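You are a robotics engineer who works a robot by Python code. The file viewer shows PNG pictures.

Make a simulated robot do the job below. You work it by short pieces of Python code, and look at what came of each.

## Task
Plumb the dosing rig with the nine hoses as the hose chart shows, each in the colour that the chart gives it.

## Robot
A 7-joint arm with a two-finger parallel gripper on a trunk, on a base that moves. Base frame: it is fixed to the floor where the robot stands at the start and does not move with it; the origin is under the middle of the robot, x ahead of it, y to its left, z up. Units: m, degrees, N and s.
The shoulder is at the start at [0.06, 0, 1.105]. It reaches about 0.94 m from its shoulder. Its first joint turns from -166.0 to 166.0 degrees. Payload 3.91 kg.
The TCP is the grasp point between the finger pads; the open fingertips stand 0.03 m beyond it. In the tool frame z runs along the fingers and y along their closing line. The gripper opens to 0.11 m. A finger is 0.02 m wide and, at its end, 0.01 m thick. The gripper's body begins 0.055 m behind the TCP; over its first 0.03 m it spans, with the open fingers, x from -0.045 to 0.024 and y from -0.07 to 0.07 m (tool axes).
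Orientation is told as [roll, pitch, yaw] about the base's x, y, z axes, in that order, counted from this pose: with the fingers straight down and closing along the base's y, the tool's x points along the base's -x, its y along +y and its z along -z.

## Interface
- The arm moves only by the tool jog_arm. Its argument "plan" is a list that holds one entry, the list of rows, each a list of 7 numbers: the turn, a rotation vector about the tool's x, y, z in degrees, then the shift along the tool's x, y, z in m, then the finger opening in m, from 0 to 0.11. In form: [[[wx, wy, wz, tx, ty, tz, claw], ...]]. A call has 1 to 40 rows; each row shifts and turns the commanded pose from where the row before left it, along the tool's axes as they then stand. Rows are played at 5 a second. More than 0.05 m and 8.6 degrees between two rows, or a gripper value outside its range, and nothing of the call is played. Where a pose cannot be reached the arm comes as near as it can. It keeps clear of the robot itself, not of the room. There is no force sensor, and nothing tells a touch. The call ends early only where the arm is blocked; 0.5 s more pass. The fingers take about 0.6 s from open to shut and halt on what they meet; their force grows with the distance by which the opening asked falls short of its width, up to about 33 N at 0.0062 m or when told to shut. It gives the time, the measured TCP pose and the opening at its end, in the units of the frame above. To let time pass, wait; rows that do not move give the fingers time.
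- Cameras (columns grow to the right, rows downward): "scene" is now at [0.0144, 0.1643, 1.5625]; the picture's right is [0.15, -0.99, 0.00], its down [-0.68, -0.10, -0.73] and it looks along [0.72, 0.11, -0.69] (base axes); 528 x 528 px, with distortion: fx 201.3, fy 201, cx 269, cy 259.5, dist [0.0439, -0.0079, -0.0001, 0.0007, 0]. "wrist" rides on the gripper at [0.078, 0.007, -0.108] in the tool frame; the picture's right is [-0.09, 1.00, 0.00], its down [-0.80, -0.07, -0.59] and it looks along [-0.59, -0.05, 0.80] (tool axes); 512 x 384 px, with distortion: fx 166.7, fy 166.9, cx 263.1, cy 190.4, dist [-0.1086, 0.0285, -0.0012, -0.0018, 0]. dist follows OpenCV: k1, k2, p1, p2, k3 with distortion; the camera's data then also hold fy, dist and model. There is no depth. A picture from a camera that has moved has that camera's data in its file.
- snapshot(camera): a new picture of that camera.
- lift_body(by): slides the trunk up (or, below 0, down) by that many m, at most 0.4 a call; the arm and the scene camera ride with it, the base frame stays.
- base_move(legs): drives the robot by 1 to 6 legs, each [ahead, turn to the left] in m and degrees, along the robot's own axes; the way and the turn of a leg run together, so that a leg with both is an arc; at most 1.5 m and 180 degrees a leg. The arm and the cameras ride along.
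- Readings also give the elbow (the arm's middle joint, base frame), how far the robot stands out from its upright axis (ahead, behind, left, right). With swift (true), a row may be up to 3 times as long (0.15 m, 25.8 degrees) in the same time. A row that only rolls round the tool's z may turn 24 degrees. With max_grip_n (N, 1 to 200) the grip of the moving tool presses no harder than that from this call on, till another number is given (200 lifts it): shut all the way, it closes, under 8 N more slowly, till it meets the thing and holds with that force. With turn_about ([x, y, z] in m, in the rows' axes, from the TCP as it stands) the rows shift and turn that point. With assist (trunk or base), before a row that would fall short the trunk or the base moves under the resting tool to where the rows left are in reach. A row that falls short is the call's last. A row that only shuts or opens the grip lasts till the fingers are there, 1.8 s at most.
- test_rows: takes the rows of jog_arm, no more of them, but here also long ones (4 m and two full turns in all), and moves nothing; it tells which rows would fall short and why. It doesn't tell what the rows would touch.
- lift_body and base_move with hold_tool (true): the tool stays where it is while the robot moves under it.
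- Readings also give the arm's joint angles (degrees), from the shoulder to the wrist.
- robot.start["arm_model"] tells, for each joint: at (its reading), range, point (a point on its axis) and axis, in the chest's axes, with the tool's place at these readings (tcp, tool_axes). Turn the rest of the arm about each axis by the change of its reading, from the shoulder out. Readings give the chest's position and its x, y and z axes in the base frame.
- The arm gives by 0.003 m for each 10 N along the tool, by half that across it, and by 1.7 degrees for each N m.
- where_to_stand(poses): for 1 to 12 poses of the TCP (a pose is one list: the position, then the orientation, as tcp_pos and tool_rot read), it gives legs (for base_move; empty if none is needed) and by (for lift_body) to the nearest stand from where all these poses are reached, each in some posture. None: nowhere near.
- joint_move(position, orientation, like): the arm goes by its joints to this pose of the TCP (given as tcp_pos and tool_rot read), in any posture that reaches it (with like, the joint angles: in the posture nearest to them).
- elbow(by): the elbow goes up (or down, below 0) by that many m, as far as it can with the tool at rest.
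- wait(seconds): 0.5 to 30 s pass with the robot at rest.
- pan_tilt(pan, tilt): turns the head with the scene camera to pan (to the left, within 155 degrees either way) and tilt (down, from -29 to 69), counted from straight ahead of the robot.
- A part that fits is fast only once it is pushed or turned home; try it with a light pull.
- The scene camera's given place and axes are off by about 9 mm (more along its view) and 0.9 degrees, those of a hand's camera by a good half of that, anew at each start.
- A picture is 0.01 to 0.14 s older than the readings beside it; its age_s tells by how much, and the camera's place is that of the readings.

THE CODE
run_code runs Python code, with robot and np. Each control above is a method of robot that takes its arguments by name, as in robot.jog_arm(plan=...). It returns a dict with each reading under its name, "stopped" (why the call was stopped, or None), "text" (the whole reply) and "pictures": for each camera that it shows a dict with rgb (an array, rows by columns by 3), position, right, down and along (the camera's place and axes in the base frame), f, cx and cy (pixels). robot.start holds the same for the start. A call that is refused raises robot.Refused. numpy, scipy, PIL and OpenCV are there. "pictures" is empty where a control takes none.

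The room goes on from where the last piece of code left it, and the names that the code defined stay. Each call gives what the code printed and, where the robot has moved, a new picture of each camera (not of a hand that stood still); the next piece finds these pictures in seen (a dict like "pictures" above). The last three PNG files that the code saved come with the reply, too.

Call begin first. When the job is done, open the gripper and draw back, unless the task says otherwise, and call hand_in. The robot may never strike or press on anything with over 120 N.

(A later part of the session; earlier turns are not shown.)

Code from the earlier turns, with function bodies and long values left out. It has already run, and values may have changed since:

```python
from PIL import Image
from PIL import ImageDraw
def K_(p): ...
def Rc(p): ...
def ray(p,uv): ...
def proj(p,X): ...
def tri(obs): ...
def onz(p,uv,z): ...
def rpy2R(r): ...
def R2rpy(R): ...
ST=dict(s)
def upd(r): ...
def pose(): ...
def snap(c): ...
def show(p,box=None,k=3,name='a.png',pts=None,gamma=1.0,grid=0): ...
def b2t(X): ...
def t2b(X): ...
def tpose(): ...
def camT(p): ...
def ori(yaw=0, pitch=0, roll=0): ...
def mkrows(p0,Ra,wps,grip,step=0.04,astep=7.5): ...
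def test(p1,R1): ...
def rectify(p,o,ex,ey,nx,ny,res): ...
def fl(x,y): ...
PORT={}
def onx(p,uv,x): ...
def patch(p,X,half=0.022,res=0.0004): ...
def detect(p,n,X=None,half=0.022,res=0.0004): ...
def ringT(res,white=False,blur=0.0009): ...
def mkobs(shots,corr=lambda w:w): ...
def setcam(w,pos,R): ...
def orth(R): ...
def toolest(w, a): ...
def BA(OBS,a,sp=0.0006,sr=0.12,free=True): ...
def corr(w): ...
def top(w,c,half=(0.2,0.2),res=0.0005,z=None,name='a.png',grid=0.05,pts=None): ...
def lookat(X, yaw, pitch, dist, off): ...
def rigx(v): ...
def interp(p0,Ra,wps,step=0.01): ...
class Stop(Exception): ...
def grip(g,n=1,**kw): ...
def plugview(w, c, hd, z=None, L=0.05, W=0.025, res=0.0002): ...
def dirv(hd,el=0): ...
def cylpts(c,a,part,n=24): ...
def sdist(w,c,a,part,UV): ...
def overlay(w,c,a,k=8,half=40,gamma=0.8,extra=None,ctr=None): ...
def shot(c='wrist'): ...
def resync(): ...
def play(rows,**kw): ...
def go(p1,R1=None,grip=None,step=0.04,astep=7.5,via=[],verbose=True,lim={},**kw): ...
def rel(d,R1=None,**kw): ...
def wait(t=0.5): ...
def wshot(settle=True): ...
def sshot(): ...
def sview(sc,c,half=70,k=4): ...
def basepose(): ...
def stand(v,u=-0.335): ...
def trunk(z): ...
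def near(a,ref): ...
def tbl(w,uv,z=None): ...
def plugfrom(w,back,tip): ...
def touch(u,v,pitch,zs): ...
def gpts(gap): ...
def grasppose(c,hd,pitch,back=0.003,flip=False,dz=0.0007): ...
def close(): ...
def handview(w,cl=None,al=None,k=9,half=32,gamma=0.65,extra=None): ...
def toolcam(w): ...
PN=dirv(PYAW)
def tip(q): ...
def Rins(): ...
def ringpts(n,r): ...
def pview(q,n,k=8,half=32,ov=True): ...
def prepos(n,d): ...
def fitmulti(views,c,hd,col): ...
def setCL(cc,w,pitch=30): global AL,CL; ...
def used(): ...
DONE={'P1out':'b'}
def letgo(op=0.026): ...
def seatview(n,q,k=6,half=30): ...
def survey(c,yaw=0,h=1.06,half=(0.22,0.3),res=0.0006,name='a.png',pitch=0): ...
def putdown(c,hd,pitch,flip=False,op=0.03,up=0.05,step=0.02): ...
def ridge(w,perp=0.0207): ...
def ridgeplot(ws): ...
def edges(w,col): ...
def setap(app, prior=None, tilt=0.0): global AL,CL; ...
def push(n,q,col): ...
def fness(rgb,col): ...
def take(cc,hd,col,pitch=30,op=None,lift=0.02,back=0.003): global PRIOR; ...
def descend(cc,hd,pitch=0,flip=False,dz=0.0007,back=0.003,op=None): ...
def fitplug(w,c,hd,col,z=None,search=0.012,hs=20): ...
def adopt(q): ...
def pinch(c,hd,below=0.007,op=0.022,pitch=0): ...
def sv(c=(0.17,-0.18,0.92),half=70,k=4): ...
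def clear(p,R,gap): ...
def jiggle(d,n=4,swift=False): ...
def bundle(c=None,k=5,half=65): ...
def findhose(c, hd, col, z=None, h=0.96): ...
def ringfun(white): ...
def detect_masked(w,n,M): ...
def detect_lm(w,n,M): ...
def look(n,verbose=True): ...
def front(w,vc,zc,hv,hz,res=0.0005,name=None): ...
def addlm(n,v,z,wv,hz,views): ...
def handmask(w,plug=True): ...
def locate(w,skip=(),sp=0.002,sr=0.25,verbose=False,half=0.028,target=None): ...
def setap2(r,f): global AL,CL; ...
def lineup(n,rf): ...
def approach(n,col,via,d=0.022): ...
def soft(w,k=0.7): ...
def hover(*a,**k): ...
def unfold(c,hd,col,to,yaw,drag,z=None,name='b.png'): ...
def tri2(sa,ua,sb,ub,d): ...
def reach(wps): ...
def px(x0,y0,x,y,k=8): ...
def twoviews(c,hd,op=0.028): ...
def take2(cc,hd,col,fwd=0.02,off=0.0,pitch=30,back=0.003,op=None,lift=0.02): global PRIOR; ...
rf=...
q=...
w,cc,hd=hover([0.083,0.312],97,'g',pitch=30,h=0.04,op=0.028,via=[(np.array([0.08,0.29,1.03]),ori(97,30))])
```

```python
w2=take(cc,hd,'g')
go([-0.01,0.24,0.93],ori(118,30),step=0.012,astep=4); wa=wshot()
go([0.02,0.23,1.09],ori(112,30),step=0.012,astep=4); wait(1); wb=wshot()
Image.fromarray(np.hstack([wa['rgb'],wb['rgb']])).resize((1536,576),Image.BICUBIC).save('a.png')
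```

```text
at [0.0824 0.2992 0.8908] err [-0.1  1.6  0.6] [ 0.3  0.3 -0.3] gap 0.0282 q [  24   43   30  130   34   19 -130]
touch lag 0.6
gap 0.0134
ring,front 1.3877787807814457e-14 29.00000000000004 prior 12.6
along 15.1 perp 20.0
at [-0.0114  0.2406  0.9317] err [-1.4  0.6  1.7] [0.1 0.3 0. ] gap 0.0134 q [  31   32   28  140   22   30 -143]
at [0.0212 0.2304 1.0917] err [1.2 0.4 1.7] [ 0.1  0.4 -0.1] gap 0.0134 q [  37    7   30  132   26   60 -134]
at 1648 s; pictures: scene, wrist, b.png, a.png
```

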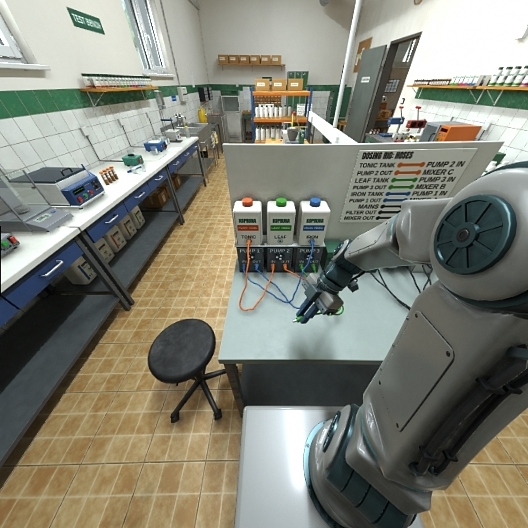

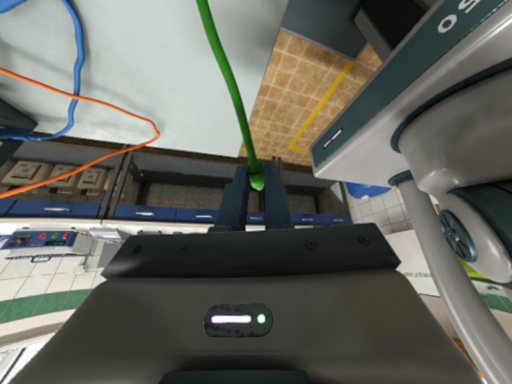

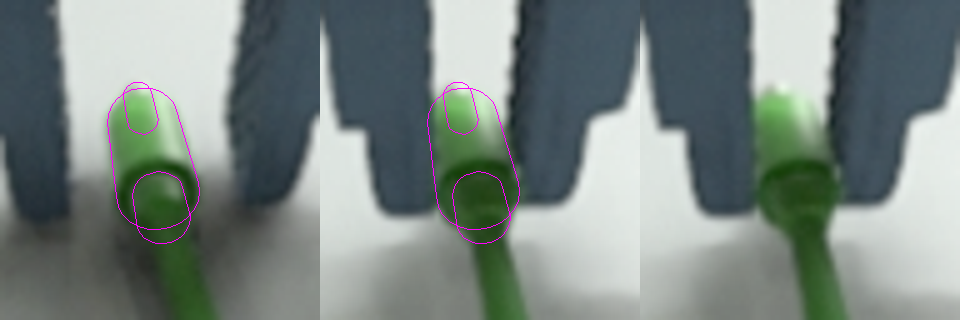

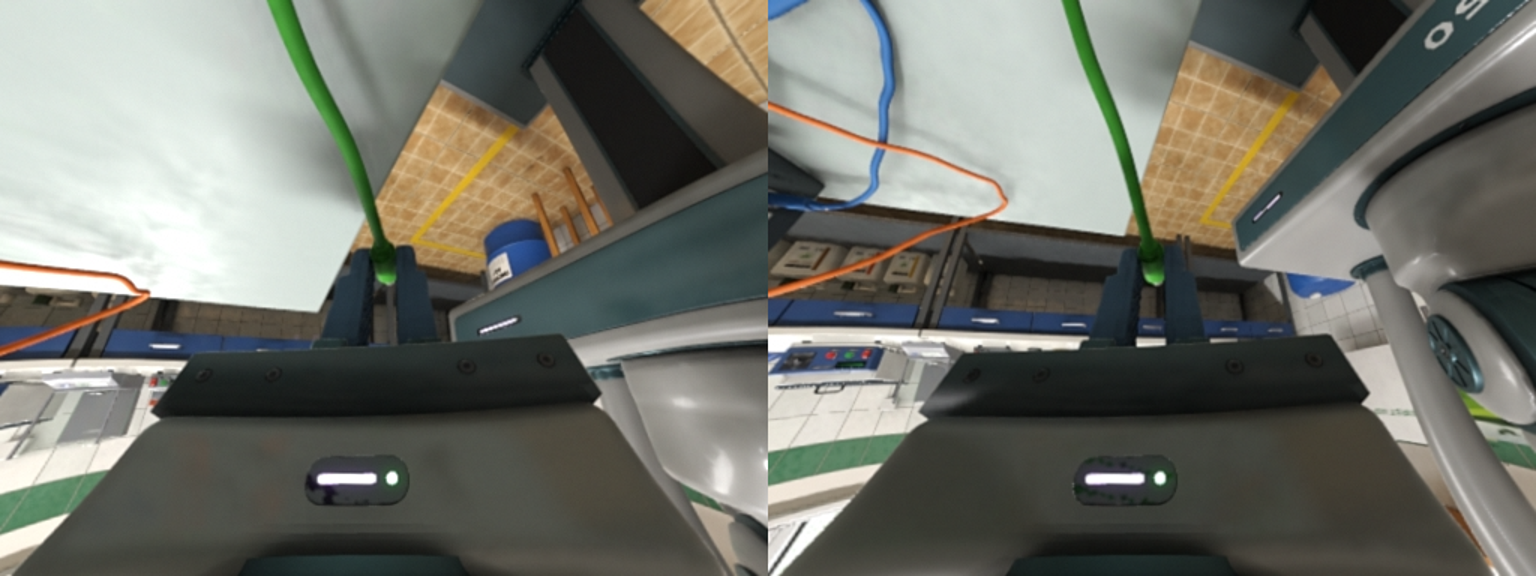

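```python
go([0.17,0.29,1.17],ori(55,30),via=[(np.array([0.07,0.25,1.16]),ori(90,30))],step=0.012,astep=4)
Image.fromarray(sv((0.25,0.15,0.98),80,6)).save('a.png')
```

```text
at [0.1714 0.2906 1.1701] err [1.4 0.6 0.1] [ 0.2  0.2 -0.3] gap 0.0132 q [ 26   7  32 116  30  42 -69]
at 1653 s; pictures: scene, wrist, a.png
```

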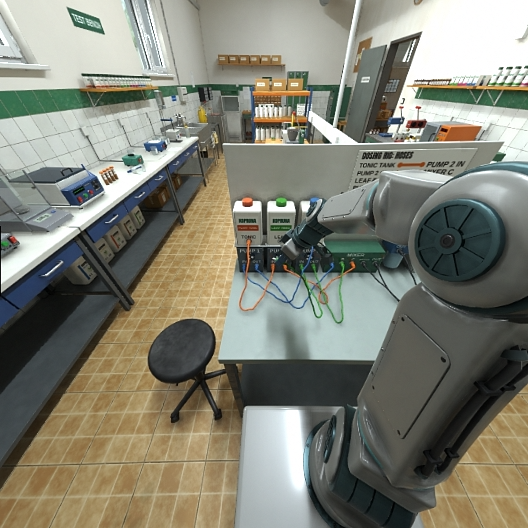

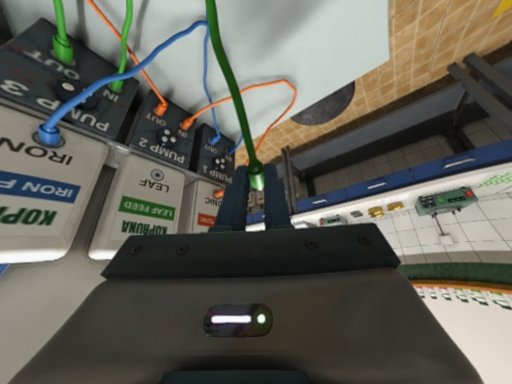

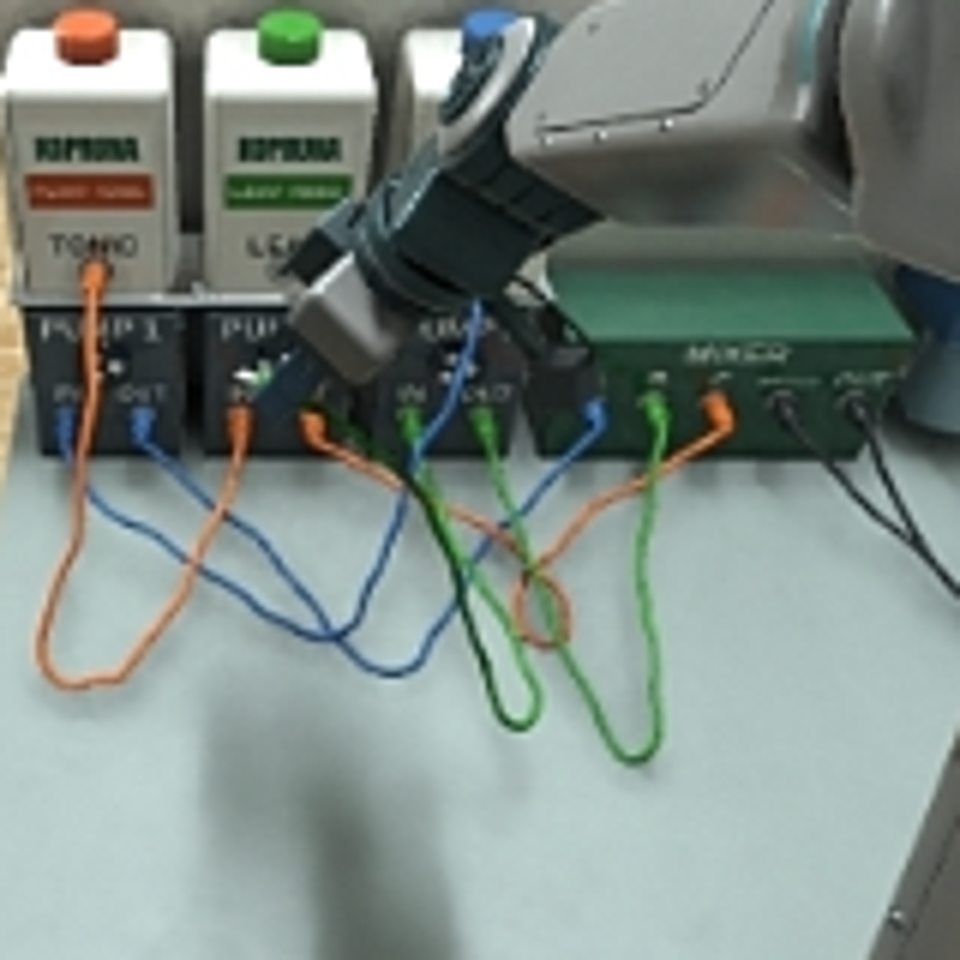

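```python
rf=approach('Leaf','g',[(np.array([0.25,0.29,1.15]),ori(20,30)),(np.array([0.31,0.288,1.125]),ori(3,30))])
```

```text
at [0.355  0.2871 1.0824] err [ 2.  -0.4 -1. ] [-0.   0.3  0. ] gap 0.0132 q [-11  32   0  93 -12  26  21]
tip-port [-20.8  -0.6  -1. ] lag [ 1.4 -0.5 -0.7] rot [ 0.1  0.4 -0.1] read [ 2.1 -0.5 -0.9] ['Leaf', 'p1IN', 'p1OUT', 'p2IN', 'p3IN', 'p3OUT', 'tTonic', 'PU1', 'P_1', 'PU3', 'P_3'] gap 0.0132
ring,front (np.float64(-2.249999999999988), np.float64(29.25000000000004))
at 1660 s; pictures: scene, wrist, a.png, c.png
```

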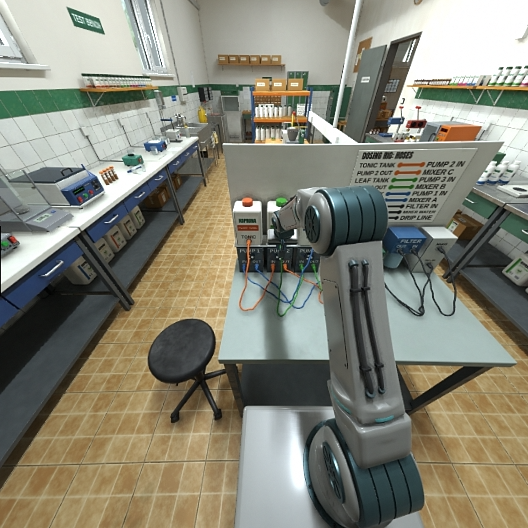

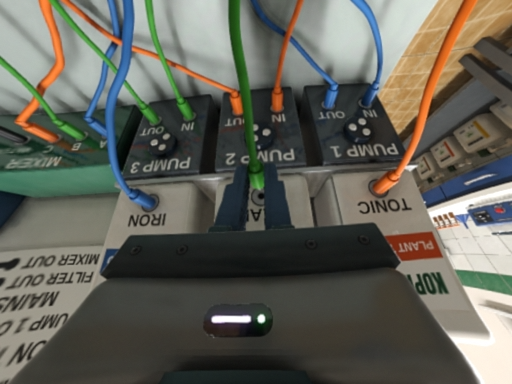

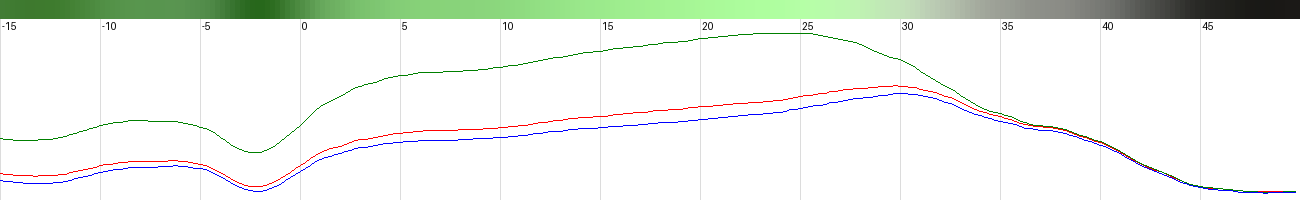

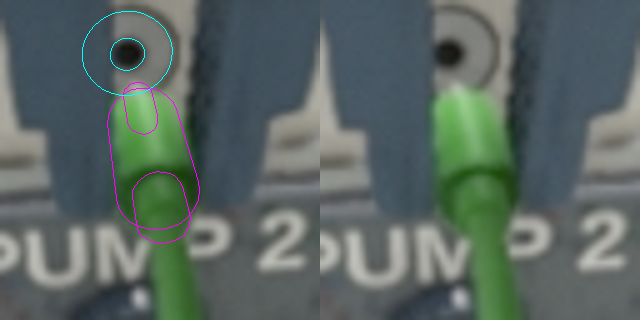

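```python
q=lineup('Leaf',rf)
if max(abs(q['e'][1:]))<0.8 and len(q['ob'])>=2:
    ok,q=push('Leaf',q,'g'); print(ok)
```

```text
along 13.8 perp 20.4 nose-down 0.0
tip-port [-20.9  -0.6  -1.7] lag [ 1.2 -0.5 -1.4] rot [ 0.1  0.4 -0.1] read [ 0.9  0.5 -1.4] ['Leaf', 'p1IN', 'p1OUT', 'p2IN', 'p3IN', 'p3OUT', 'tTonic', 'PU1', 'P_1', 'PU3', 'P_3'] gap 0.0132
tip-port [-5.5 -0.6  0.1] lag [-0.5 -0.6  0.1] rot [ 0.1  0.4 -0.1] read [ 0.2 -0.1  1. ] ['p1IN', 'p1OUT', 'p2IN', 'p3IN', 'p3OUT', 'tIron', 'tTonic', 'PU1', 'P_1', 'PU2', 'PU3', 'P_3'] gap 0.0132
tip-port [-5.5 -0.6  0.2] lag [-0.5 -1.   0.3] rot [ 0.1  0.4 -0.1] read [ 0.3 -0.6  1.2] ['p1IN', 'p1OUT', 'p2IN', 'p3IN', 'p3OUT', 'tIron', 'tTonic', 'PU1', 'P_1', 'PU2', 'PU3', 'P_3'] gap 0.0132
bottomed at 12.3
depth/lag -2.3/0.2 -0.8/-0.3 1.2/-0.4 2.4/-1.1 3.8/-1.7 6.0/-1.4 6.7/-2.7 7.8/-3.5 10.2/-3.1 11.5/-3.9 12.3/-4.2 12.3/-5.4 rings 12 gap 0.0133
pull test held: True (moved -0.01 lag 1.3 ) seat offset [ 0.34 -0.47 -0.27]
True
at 1677 s; pictures: scene, wrist, c.png, a.png
```

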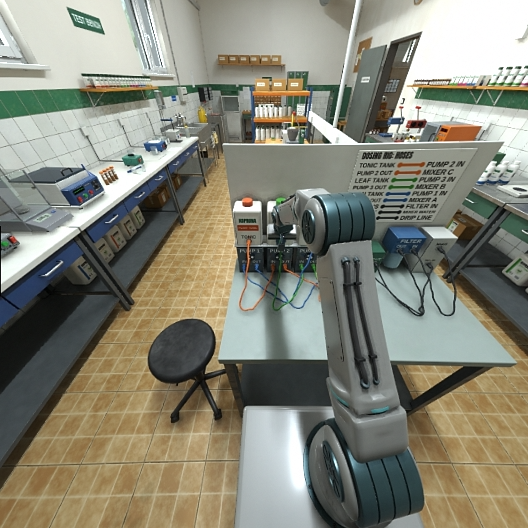

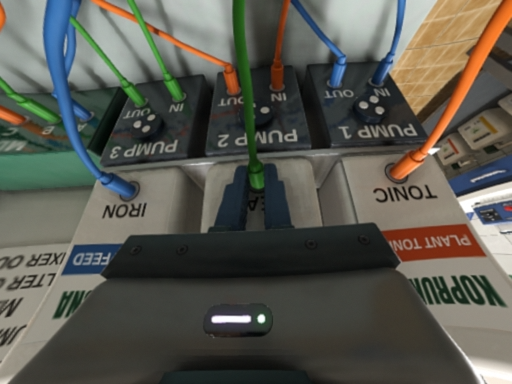

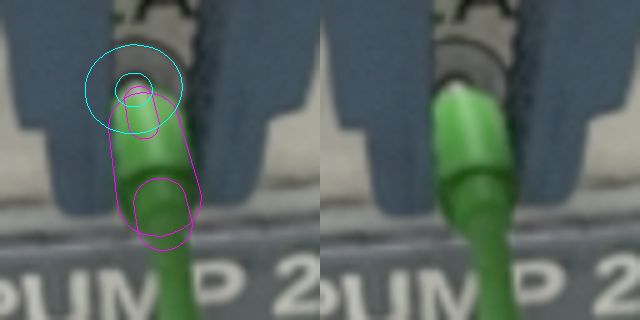

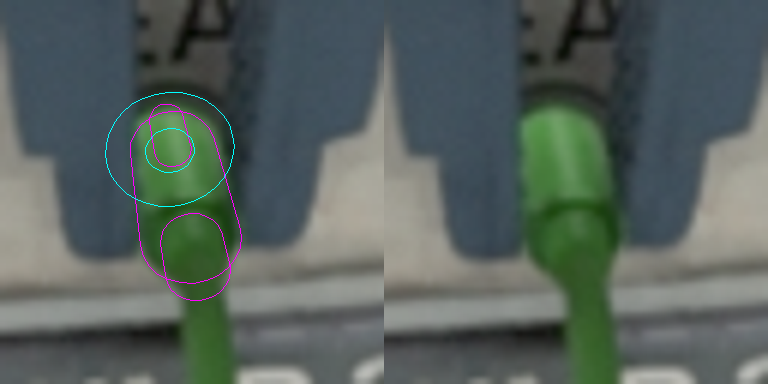

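```python
letgo()
IV=[]
for p_,pt in (([0.31,0.42,1.15],35),([0.31,0.28,1.15],35),([0.31,0.14,1.15],35),([0.33,-0.04,1.10],25),([0.33,-0.04,1.03],25),([0.32,-0.15,1.10],30),([0.30,-0.24,1.12],38)):
    try:
        go(p_,ori(0,pt),grip=0.11,verbose=False); q=locate(wshot(),skip=used(),verbose=True); IV.append(q)
    except Stop as e: print(e)
```

```text
gap 0.0264
located on ['p1IN', 'p2IN', 'p2OUT', 'tIron', 'tTonic', 'PU1', 'P_1', 'PU2', 'PU3'] dx [ 0.9  -0.75  0.61  0.08  0.07 -0.02] rms 0.076
located on ['p1IN', 'p1OUT', 'p2IN', 'p2OUT', 'p3IN', 'tLeaf', 'P_1', 'PU2', 'P_2', 'PU3'] dx [ 0.34 -0.01  0.44  0.04  0.02 -0.02] rms 0.099
located on ['MIXER', 'lA', 'lB', 'p2IN', 'p2OUT', 'p3OUT', 'tIron', 'tTonic', 'P_1', 'P_2', 'PU3', 'P_3'] dx [ 0.92 -1.06 -0.44  0.12  0.11  0.03] rms 0.108
located on ['MIXER', 'lA', 'lB', 'lC', 'p3OUT', 'tIron', 'PU3', 'P_3'] dx [ 1.62  0.1  -0.04  0.12  0.1  -0.16] rms 0.1
located on ['MIXER', 'fIN', 'lB', 'lC', 'p2OUT', 'p3IN', 'p3OUT', 'PU3'] dx [ 0.45 -0.25 -0.26  0.07  0.11 -0.2 ] rms 0.106
located on ['mOUT', 'MIXER', 'lA', 'lB', 'lC', 'tIron', 'P_3'] dx [-0.39  0.59  0.18  0.07  0.13 -0.1 ] rms 0.096
located on ['mOUT', 'MIXER', 'fOUT', 'fIN', 'lB', 'lC'] dx [ 0.81  0.92  0.75 -0.07 -0.06 -0.1 ] rms 0.094
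at 1691 s; pictures: scene, wrist
```

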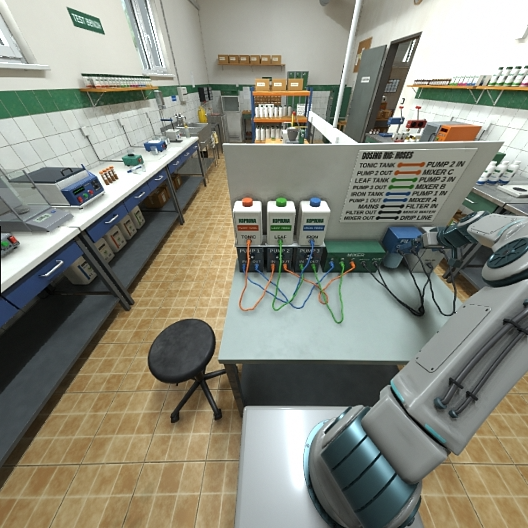

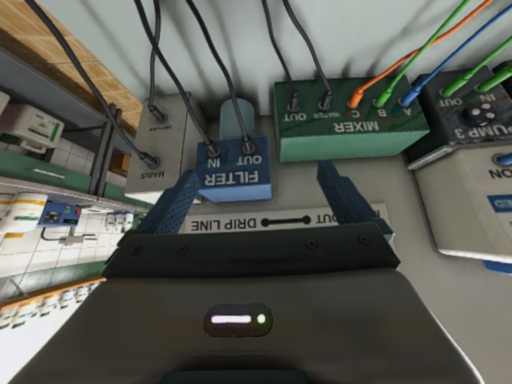

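```python
order=['Tonic','Leaf','Iron','P1in','P1out','P2in','P2out','P3in','P3out','A','B','C','W','Mout','Fout','Fin','Mains','Drip']
tiles=[]
for n in order:
    best=None
    for q in IV:
        if q is None: continue
        uv=proj(q,PORT[n]-0.014*PN); d=PORT[n]-q['position']; dist=np.linalg.norm(d)
        if not(26<uv[0]<486 and 26<uv[1]<200) or d@q['along']<0.3*dist: continue
        M=handmask(q,False)
        if M[int(uv[1])-8:int(uv[1])+8,int(uv[0])-8:int(uv[0])+8].max()>0.1: continue
        sc=np.sqrt(1-(d[0]/dist)**2)/dist
        if best is None or sc>best[0]: best=(sc,q)
    im=Image.fromarray(seatview(n,best[1],k=6,half=22)); ImageDraw.Draw(im).text((4,4),n,fill='yellow'); tiles.append(np.array(im))
Image.fromarray(np.vstack([np.hstack(tiles[i:i+3]) for i in (0,3,6)])).save('a.png')
Image.fromarray(np.vstack([np.hstack(tiles[i:i+3]) for i in (9,12,15)])).save('b.png')
```

```text
at 1691 s; pictures: a.png, b.png
```

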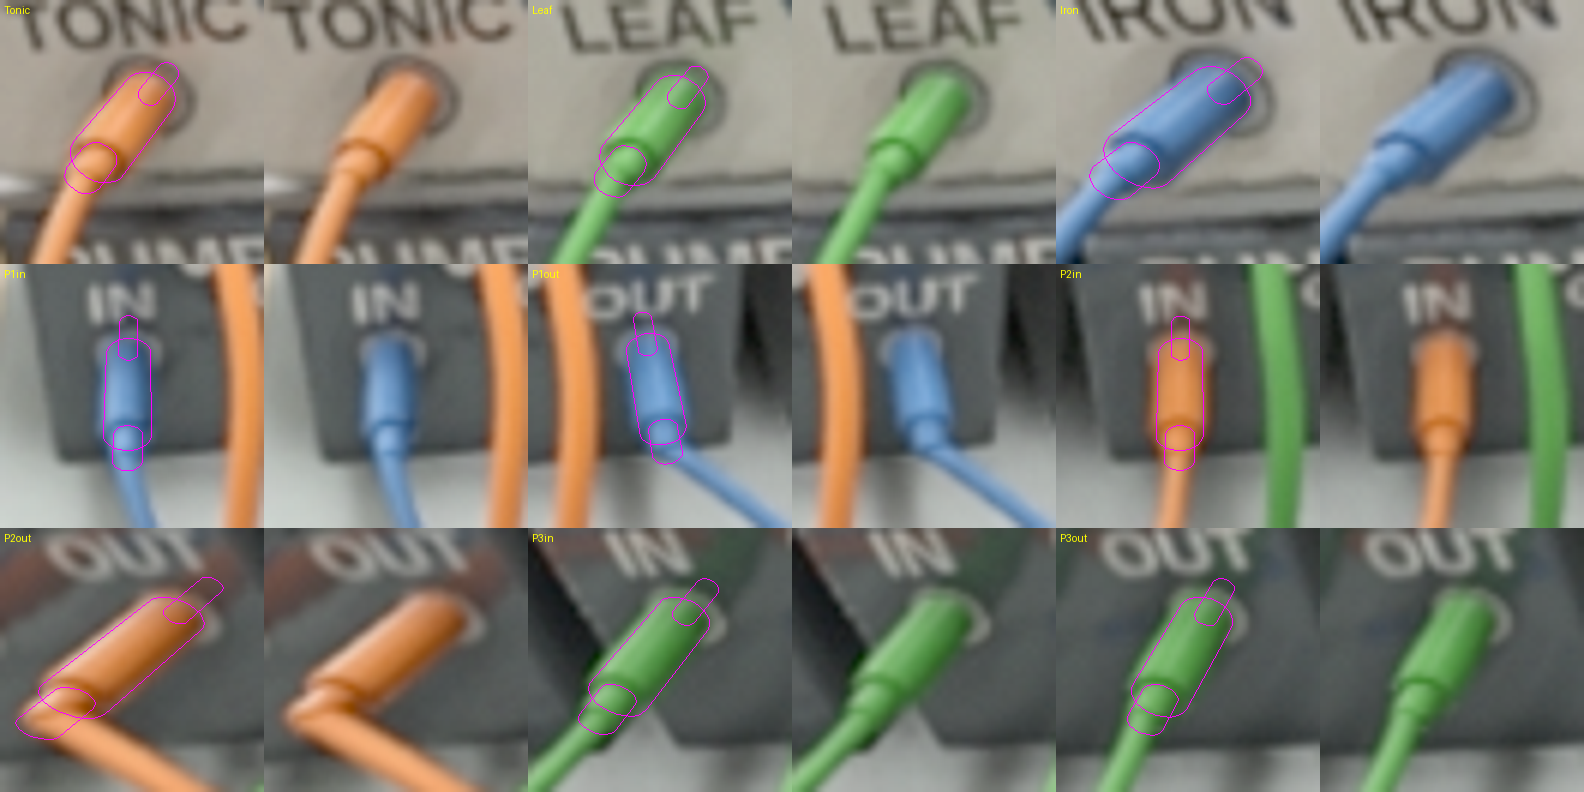

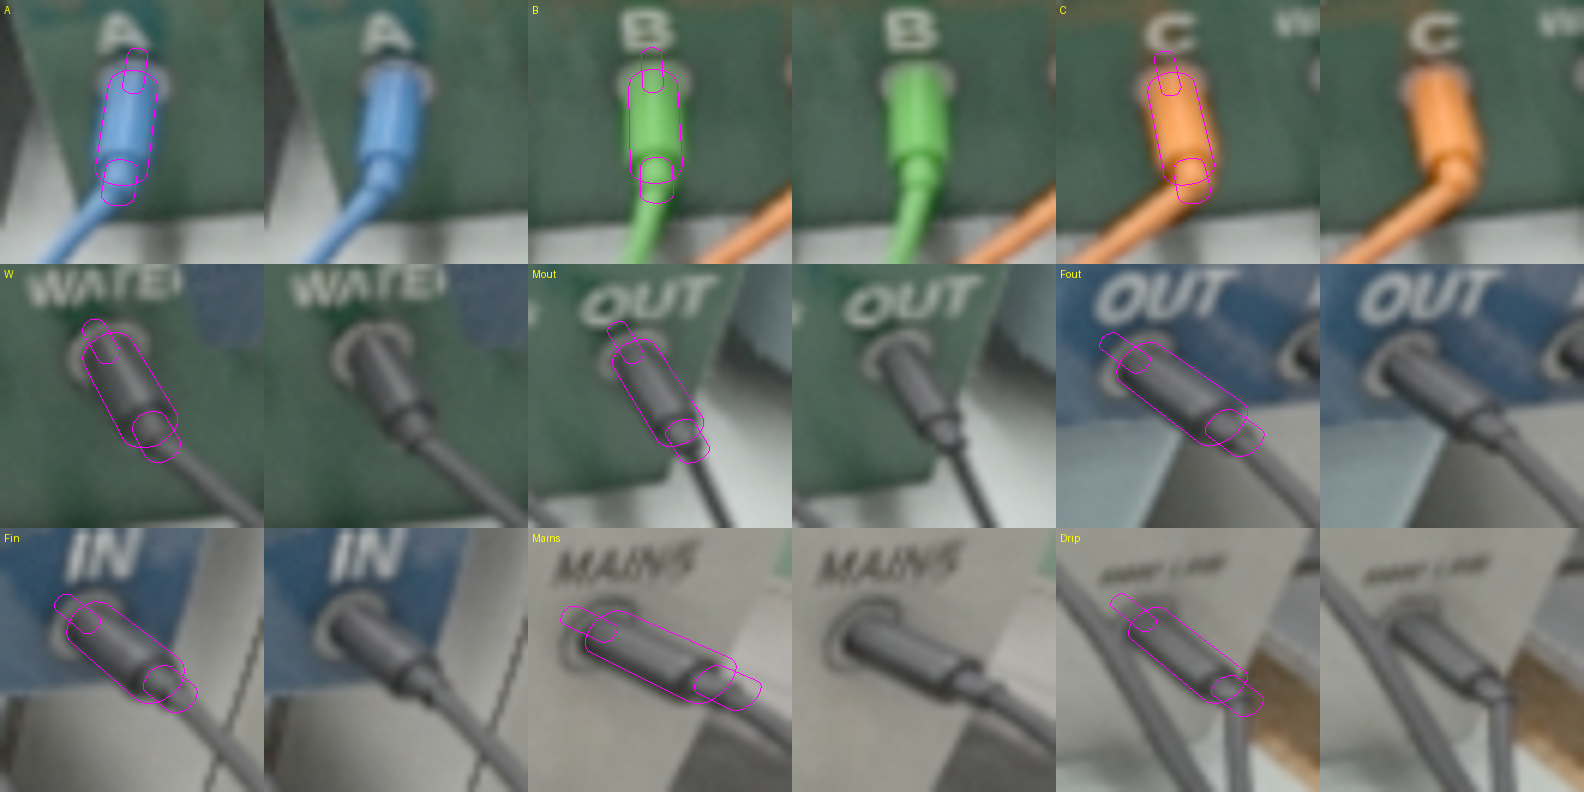

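```python
go([0.02,-0.30,1.25],ori(0,20),grip=0.11,via=[(np.array([0.2,-0.25,1.2]),ori(0,30))])
wait(5); s=sshot(); Image.fromarray(sview(s,(0.35,0.0,1.03),135,5)).save('a.png'); print(ST['finger_gap'],len(DONE))
```

```text
at [ 0.0178 -0.3001  1.2525] err [-2.2 -0.1  2.5] [ 0.2  0.5 -0.1] gap 0.1101 q [ 77  23  18  76  10  72 -63]
0.1101 18
at 1698 s; pictures: scene, wrist, a.png
```

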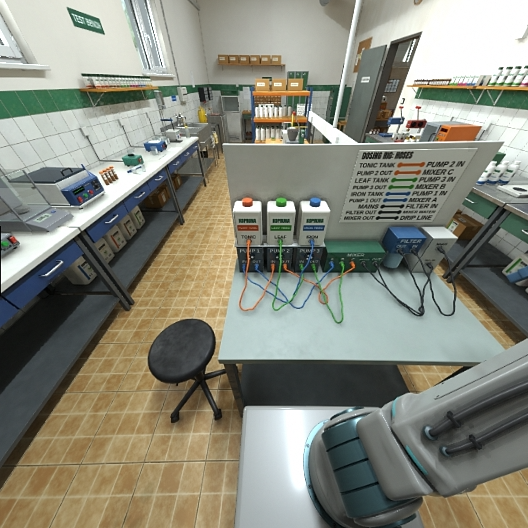

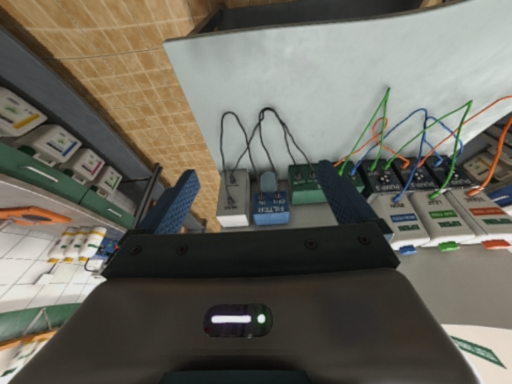

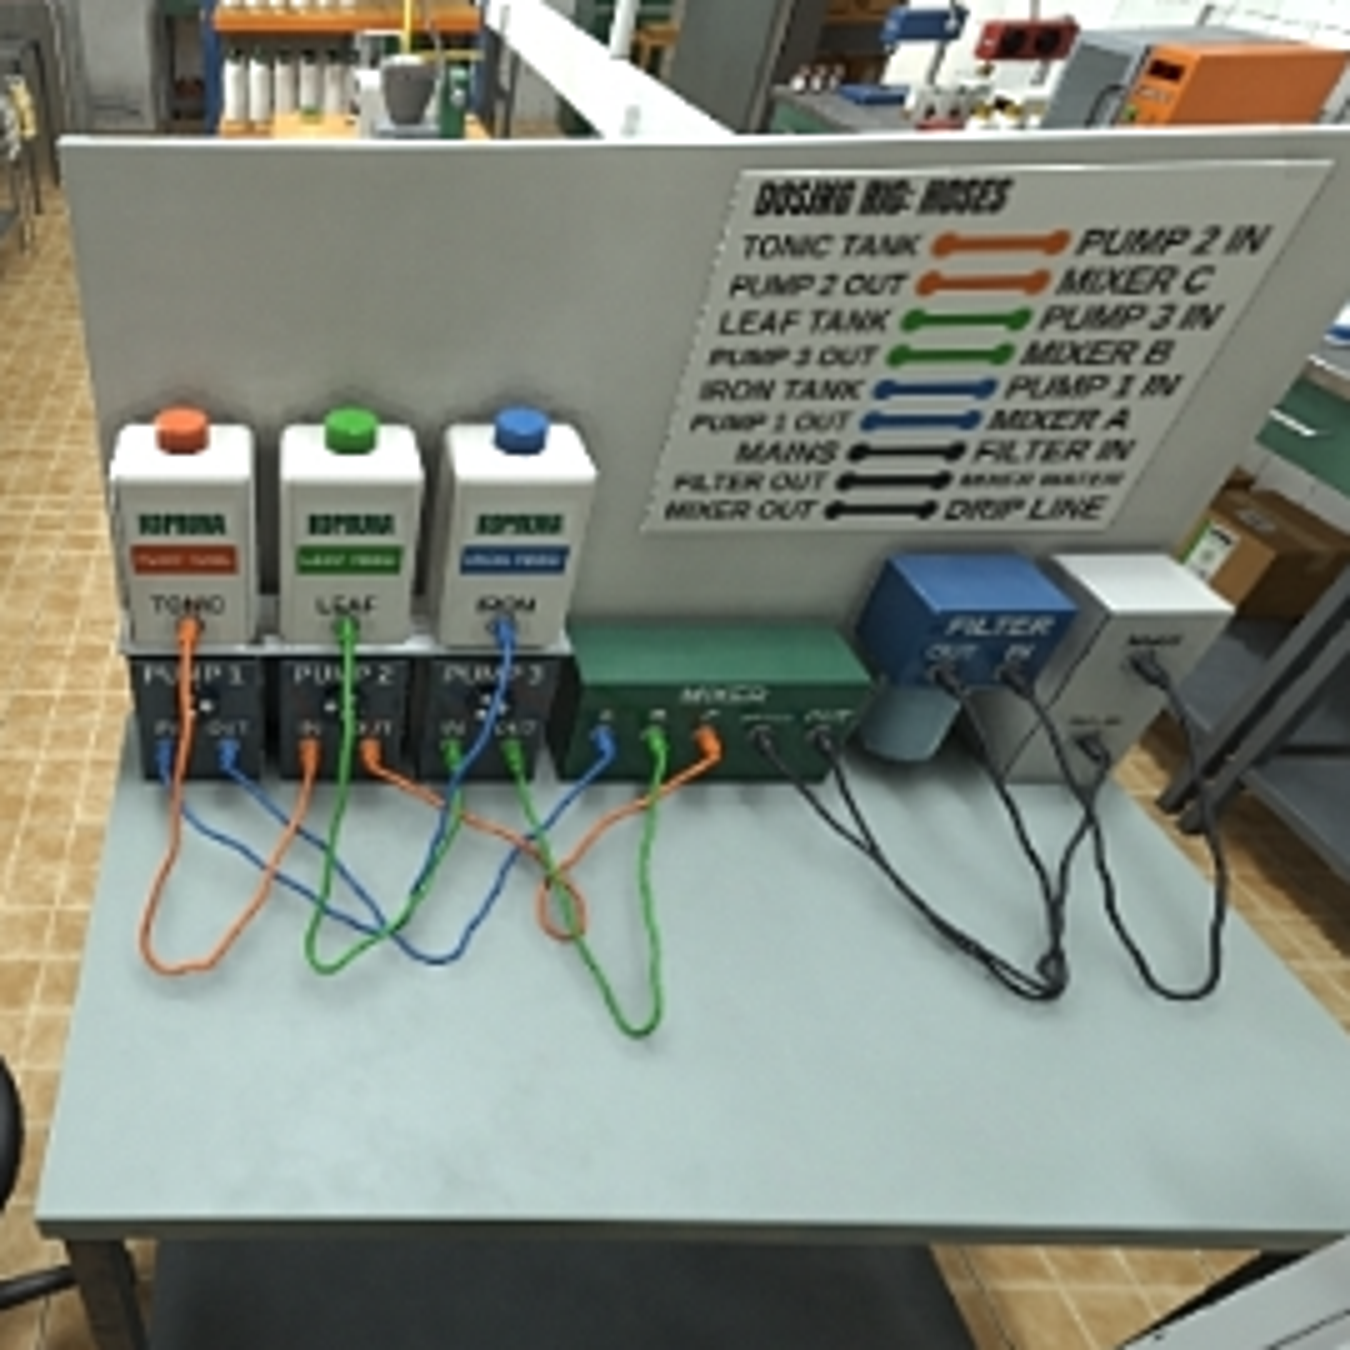

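Request:
hand_in()

```text
Handed in.
```

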